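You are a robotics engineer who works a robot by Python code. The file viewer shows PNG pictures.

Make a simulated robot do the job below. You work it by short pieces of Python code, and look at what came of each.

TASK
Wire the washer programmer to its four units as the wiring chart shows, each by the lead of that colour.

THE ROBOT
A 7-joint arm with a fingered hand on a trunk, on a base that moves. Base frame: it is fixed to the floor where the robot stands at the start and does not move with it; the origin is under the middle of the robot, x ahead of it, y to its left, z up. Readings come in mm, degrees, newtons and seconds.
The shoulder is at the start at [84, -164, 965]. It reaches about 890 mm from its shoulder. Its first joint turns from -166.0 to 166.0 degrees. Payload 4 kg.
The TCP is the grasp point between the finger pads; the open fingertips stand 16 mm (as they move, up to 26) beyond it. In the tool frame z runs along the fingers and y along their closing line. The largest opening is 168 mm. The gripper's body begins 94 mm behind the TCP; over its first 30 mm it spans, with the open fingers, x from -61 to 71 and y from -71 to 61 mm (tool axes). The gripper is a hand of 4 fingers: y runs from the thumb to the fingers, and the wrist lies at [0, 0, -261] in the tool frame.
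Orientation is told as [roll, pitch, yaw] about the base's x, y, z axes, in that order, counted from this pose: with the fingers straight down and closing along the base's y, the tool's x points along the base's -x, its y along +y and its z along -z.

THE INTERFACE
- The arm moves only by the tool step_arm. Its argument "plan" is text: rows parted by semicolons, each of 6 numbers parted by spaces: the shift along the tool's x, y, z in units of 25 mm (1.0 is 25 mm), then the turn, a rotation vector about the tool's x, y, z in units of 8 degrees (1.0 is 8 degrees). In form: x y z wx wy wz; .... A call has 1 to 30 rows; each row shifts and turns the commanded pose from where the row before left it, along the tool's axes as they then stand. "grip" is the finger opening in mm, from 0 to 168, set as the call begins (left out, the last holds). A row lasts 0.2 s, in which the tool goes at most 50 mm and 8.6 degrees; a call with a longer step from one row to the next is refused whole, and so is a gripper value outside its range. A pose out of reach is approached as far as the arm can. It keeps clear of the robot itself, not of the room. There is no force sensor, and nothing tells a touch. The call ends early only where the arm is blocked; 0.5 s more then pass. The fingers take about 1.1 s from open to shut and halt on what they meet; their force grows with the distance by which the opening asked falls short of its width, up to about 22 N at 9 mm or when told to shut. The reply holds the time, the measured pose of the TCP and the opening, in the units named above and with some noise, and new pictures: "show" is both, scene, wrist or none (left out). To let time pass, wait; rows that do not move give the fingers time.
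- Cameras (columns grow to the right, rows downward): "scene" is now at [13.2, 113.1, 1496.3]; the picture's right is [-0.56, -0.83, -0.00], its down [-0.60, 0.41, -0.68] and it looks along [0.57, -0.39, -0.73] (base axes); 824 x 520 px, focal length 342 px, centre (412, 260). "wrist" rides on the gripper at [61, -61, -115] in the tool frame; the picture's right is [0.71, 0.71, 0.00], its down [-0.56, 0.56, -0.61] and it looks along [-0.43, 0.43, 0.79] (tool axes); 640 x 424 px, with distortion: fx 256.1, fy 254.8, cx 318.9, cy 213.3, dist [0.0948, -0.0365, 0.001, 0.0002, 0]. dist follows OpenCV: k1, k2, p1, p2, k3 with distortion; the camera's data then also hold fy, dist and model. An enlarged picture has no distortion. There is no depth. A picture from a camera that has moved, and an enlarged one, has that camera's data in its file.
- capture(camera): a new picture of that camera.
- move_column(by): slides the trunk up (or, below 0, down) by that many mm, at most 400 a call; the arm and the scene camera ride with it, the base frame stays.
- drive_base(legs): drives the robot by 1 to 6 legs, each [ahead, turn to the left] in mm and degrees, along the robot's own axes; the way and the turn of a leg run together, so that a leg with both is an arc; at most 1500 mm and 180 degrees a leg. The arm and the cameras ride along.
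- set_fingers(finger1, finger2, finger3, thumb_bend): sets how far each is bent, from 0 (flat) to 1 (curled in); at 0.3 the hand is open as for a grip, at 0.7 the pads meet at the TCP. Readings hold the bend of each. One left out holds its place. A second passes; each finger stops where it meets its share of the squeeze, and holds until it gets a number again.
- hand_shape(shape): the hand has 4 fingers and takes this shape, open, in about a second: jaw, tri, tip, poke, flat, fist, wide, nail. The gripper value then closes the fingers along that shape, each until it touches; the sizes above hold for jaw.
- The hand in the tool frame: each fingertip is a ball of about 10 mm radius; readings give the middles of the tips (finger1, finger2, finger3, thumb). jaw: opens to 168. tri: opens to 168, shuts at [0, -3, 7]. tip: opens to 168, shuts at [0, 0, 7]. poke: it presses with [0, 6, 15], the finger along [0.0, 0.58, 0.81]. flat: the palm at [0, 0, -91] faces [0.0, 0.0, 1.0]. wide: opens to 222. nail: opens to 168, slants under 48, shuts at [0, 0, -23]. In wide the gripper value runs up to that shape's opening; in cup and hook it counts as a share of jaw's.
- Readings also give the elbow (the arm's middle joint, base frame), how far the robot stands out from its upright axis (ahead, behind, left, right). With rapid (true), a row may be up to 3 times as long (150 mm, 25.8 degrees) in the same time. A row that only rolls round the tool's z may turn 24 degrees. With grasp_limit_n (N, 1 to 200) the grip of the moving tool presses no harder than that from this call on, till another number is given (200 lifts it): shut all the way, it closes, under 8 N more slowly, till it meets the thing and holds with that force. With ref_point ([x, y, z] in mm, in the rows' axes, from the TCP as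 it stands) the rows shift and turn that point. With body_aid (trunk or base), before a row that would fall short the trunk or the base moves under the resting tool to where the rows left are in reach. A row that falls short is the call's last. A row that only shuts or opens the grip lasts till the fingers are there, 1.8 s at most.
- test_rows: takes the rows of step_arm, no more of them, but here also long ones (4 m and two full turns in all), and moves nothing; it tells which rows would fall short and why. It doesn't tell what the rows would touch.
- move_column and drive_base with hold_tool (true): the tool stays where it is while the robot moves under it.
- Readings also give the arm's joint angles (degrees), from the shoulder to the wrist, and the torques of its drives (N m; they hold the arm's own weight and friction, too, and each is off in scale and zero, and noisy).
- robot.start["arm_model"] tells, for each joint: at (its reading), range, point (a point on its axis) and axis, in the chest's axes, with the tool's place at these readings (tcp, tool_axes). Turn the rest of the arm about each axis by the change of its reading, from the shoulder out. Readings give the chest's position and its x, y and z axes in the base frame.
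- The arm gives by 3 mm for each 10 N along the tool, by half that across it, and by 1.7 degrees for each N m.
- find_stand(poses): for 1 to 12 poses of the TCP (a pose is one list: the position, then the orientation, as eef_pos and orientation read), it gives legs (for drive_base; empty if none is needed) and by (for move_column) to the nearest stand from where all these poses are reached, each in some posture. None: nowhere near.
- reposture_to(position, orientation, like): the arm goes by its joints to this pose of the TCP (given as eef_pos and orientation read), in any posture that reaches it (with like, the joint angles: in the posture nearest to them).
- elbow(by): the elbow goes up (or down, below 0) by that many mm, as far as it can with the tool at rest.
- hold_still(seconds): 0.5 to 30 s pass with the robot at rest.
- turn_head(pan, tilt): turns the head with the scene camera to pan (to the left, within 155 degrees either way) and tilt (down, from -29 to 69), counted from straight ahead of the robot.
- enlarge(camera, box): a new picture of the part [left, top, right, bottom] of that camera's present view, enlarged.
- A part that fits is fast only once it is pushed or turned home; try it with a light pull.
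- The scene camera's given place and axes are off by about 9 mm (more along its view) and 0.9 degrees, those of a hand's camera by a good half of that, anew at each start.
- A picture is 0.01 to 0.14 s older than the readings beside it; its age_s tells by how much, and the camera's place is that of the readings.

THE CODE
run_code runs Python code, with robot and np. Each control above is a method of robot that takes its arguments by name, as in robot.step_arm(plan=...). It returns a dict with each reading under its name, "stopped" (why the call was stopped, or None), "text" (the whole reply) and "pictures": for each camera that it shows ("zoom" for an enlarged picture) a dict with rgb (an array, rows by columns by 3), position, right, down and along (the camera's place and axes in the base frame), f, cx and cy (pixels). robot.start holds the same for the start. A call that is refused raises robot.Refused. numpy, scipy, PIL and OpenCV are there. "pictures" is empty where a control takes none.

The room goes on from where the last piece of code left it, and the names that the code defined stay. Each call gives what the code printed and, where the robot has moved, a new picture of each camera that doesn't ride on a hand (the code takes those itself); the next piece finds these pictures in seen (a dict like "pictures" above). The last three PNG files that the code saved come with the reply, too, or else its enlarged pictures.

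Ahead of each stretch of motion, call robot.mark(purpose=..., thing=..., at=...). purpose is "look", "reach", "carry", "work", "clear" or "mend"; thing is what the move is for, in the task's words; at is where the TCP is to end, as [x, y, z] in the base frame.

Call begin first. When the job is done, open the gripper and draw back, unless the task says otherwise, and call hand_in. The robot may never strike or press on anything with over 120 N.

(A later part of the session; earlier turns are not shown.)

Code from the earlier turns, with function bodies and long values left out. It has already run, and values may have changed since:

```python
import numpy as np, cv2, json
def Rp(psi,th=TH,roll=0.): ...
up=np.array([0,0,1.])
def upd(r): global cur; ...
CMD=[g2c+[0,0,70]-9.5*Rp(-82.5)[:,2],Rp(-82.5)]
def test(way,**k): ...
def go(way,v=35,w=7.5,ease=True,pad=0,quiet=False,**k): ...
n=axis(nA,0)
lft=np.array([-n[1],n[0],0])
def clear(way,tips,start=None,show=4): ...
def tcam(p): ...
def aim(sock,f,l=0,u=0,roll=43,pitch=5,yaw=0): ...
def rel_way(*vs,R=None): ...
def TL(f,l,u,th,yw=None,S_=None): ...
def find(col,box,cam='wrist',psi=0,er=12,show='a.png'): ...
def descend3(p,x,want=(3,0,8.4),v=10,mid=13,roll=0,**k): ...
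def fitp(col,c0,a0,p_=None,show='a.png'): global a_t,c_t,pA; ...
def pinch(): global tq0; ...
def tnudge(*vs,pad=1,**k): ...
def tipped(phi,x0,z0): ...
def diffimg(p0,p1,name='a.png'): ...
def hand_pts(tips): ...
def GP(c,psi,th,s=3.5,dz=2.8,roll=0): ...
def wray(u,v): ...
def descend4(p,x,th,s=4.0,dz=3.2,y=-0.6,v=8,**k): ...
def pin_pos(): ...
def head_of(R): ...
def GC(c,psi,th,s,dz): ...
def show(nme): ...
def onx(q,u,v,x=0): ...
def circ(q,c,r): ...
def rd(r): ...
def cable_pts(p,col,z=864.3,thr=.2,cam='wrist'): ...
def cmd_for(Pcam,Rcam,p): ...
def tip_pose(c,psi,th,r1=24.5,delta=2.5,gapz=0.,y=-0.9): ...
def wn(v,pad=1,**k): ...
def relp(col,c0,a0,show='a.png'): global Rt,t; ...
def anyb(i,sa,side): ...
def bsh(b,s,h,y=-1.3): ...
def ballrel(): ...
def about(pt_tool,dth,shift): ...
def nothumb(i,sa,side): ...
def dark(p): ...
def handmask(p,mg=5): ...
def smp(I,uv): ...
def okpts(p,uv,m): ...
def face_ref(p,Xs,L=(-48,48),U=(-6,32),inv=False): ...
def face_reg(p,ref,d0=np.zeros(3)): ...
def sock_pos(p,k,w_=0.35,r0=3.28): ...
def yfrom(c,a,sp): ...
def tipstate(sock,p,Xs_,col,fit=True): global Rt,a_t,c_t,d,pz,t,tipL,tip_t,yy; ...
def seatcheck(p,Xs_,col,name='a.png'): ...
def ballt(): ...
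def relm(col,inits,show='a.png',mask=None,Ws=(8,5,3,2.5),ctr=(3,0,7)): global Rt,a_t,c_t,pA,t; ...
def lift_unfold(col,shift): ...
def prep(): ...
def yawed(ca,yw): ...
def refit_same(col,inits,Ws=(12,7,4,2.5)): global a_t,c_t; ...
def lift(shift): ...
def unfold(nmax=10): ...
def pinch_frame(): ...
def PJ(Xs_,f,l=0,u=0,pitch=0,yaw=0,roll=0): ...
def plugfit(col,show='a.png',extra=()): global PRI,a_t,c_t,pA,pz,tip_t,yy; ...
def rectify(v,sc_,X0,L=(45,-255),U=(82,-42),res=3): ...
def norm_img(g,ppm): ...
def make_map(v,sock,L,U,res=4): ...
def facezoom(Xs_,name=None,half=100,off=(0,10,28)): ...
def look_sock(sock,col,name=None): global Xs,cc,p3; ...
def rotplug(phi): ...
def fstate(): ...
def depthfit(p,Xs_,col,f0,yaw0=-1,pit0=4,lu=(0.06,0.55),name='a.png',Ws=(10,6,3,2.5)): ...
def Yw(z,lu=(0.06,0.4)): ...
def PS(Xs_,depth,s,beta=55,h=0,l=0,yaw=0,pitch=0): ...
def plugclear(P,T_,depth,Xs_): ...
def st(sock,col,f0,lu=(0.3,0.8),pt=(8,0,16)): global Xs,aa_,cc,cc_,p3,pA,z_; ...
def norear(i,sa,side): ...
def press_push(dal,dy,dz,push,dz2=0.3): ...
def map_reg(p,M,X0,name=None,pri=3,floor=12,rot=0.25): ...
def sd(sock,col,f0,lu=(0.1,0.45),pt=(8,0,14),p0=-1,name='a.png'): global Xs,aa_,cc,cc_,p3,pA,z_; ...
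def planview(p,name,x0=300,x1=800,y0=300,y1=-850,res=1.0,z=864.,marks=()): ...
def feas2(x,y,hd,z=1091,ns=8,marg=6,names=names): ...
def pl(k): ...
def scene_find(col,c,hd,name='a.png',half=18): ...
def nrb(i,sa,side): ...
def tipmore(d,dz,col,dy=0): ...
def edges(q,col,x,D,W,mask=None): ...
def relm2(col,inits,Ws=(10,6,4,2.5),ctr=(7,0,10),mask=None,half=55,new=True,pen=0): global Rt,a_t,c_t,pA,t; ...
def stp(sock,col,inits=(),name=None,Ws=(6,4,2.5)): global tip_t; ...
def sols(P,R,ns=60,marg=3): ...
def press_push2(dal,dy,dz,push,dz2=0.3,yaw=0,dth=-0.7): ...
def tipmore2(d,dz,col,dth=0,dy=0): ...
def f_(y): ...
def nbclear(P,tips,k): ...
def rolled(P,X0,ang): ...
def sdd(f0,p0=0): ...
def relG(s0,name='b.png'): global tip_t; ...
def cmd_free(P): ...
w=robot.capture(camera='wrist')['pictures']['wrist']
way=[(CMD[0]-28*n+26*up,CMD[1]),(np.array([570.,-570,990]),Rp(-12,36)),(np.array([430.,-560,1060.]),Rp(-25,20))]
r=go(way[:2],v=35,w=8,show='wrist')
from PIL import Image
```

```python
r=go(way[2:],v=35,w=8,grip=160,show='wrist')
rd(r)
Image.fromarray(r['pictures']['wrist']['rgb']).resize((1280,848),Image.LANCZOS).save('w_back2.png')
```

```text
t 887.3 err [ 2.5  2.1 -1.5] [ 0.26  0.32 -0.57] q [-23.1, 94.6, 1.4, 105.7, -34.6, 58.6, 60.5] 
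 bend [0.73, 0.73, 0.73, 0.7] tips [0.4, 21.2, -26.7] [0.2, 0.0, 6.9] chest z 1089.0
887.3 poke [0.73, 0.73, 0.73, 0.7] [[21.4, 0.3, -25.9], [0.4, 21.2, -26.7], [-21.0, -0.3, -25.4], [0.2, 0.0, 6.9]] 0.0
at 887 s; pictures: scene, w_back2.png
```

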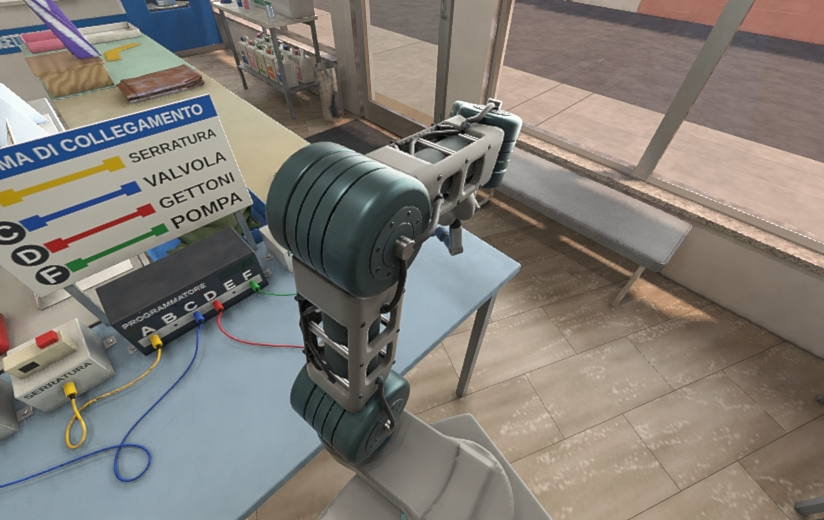

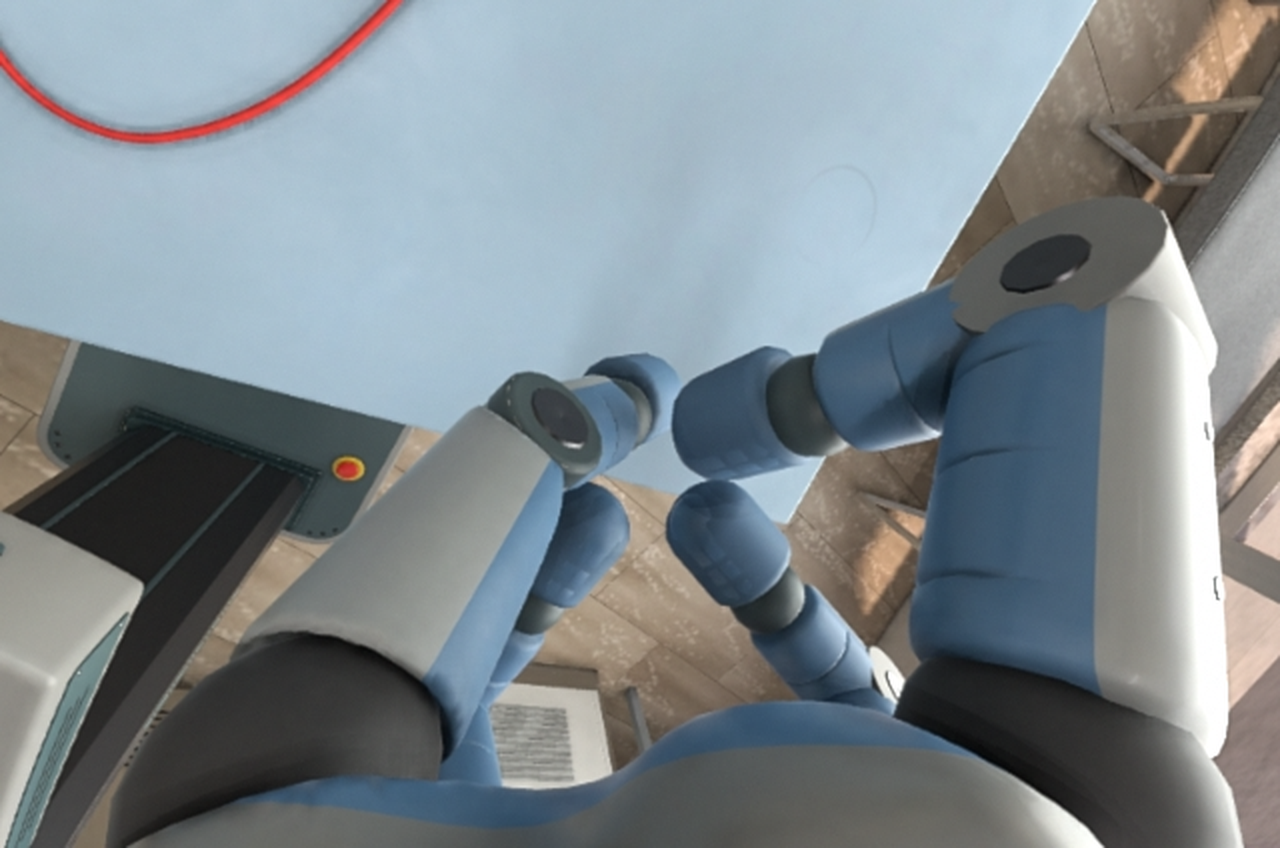

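```python
r=upd(robot.hand_shape(shape='jaw')); rd(r)
robot.mark(purpose='look',thing='programmer, four units and wiring chart',at=[430,-560,1060])
r=robot.turn_head(pan=14,tilt=42)
print(r['text'][:400])
```

```text
888.2 jaw [0.31, 0.31, 0.31, 0.3] [[91.0, -0.4, 8.4], [0.7, 92.6, 8.4], [-90.0, -0.1, 8.6], [-0.2, -92.1, 7.1]] 167.8
clock: 889.7
eef_pos: [430.9, -558.6, 1058.5]
orientation: [-0.3, 19.6, 154.5]
finger_gap: 168.1
shape: jaw
bend: [0.3, 0.3, 0.3, 0.3]
fingertips: [[94.0, 0.0, 7.2], [0.5, 93.9, 7.3], [-93.2, -0.2, 6.2], [-0.1, -94.3, 6.8]]
joint angles: [-23.0, 94.5, 1.4, 105.5, -34.7, 58.8, 60.6]
joint torques: [0.33, 0.57, -8.5, -6.23, -0.3, -0.5, -0.05]
elbow: [296.2, -251.6, 1349.5]
trunk travel left (down, u
at 890 s; pictures: scene
```

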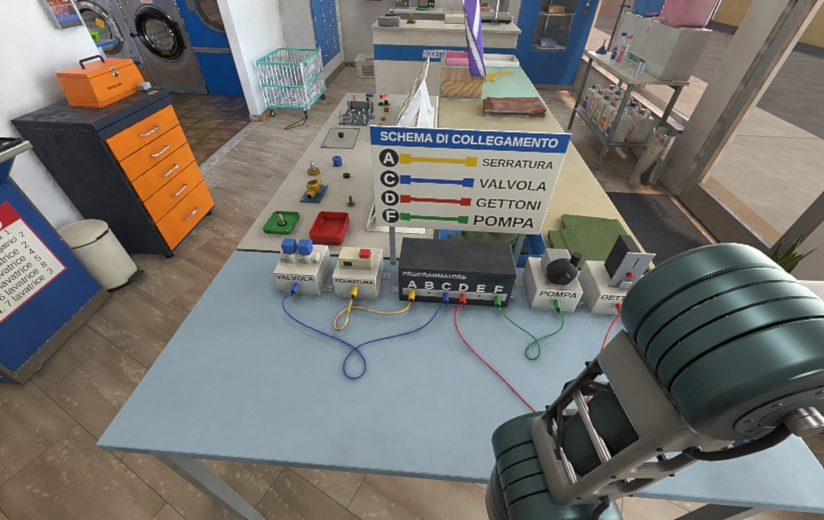

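```python
for nm,box in (('fin_left.png',[265,235,425,345]),('fin_mid.png',[385,235,535,335]),('fin_right.png',[500,230,660,345])):
    z=robot.enlarge(camera='scene',box=box)
    Image.fromarray(z['pictures']['zoom']['rgb']).save(nm)
```

```text
at 890 s; pictures: fin_left.png, fin_mid.png, fin_right.png
```

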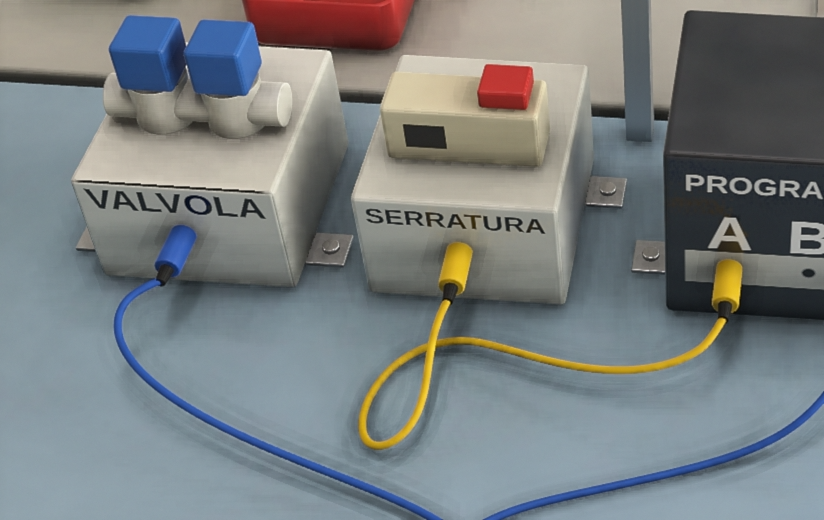

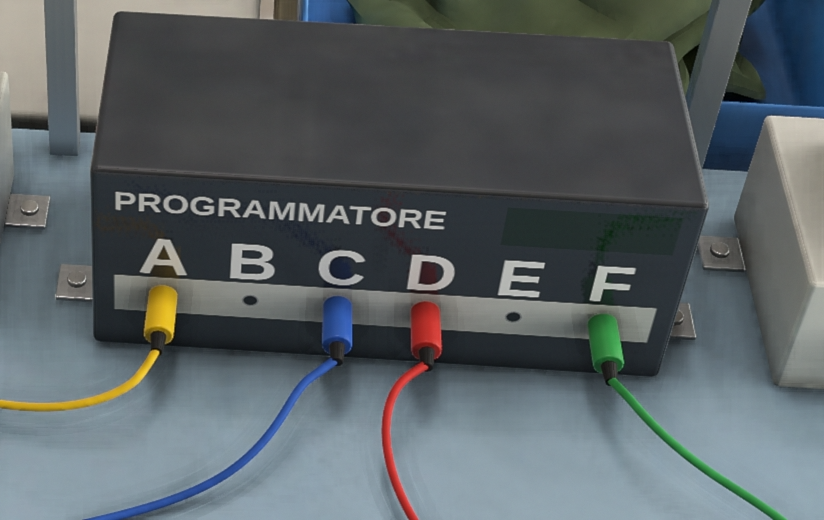

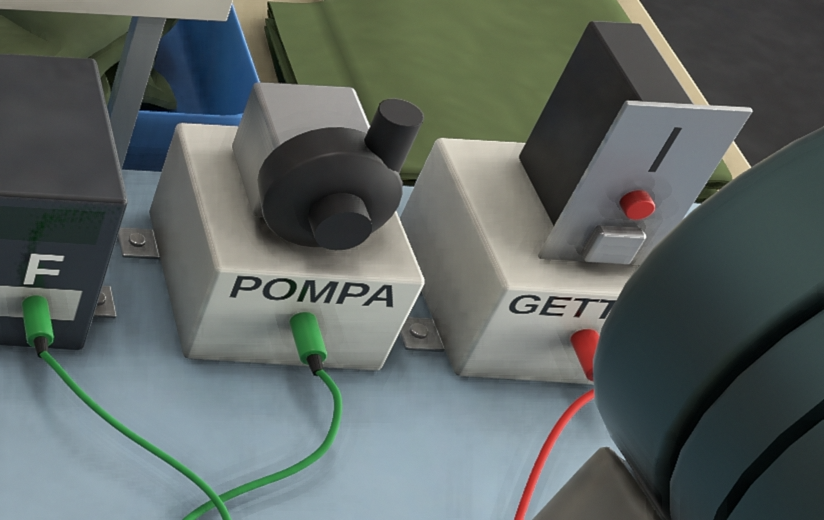

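Request:
hand_in()

```text
Handed in.
```

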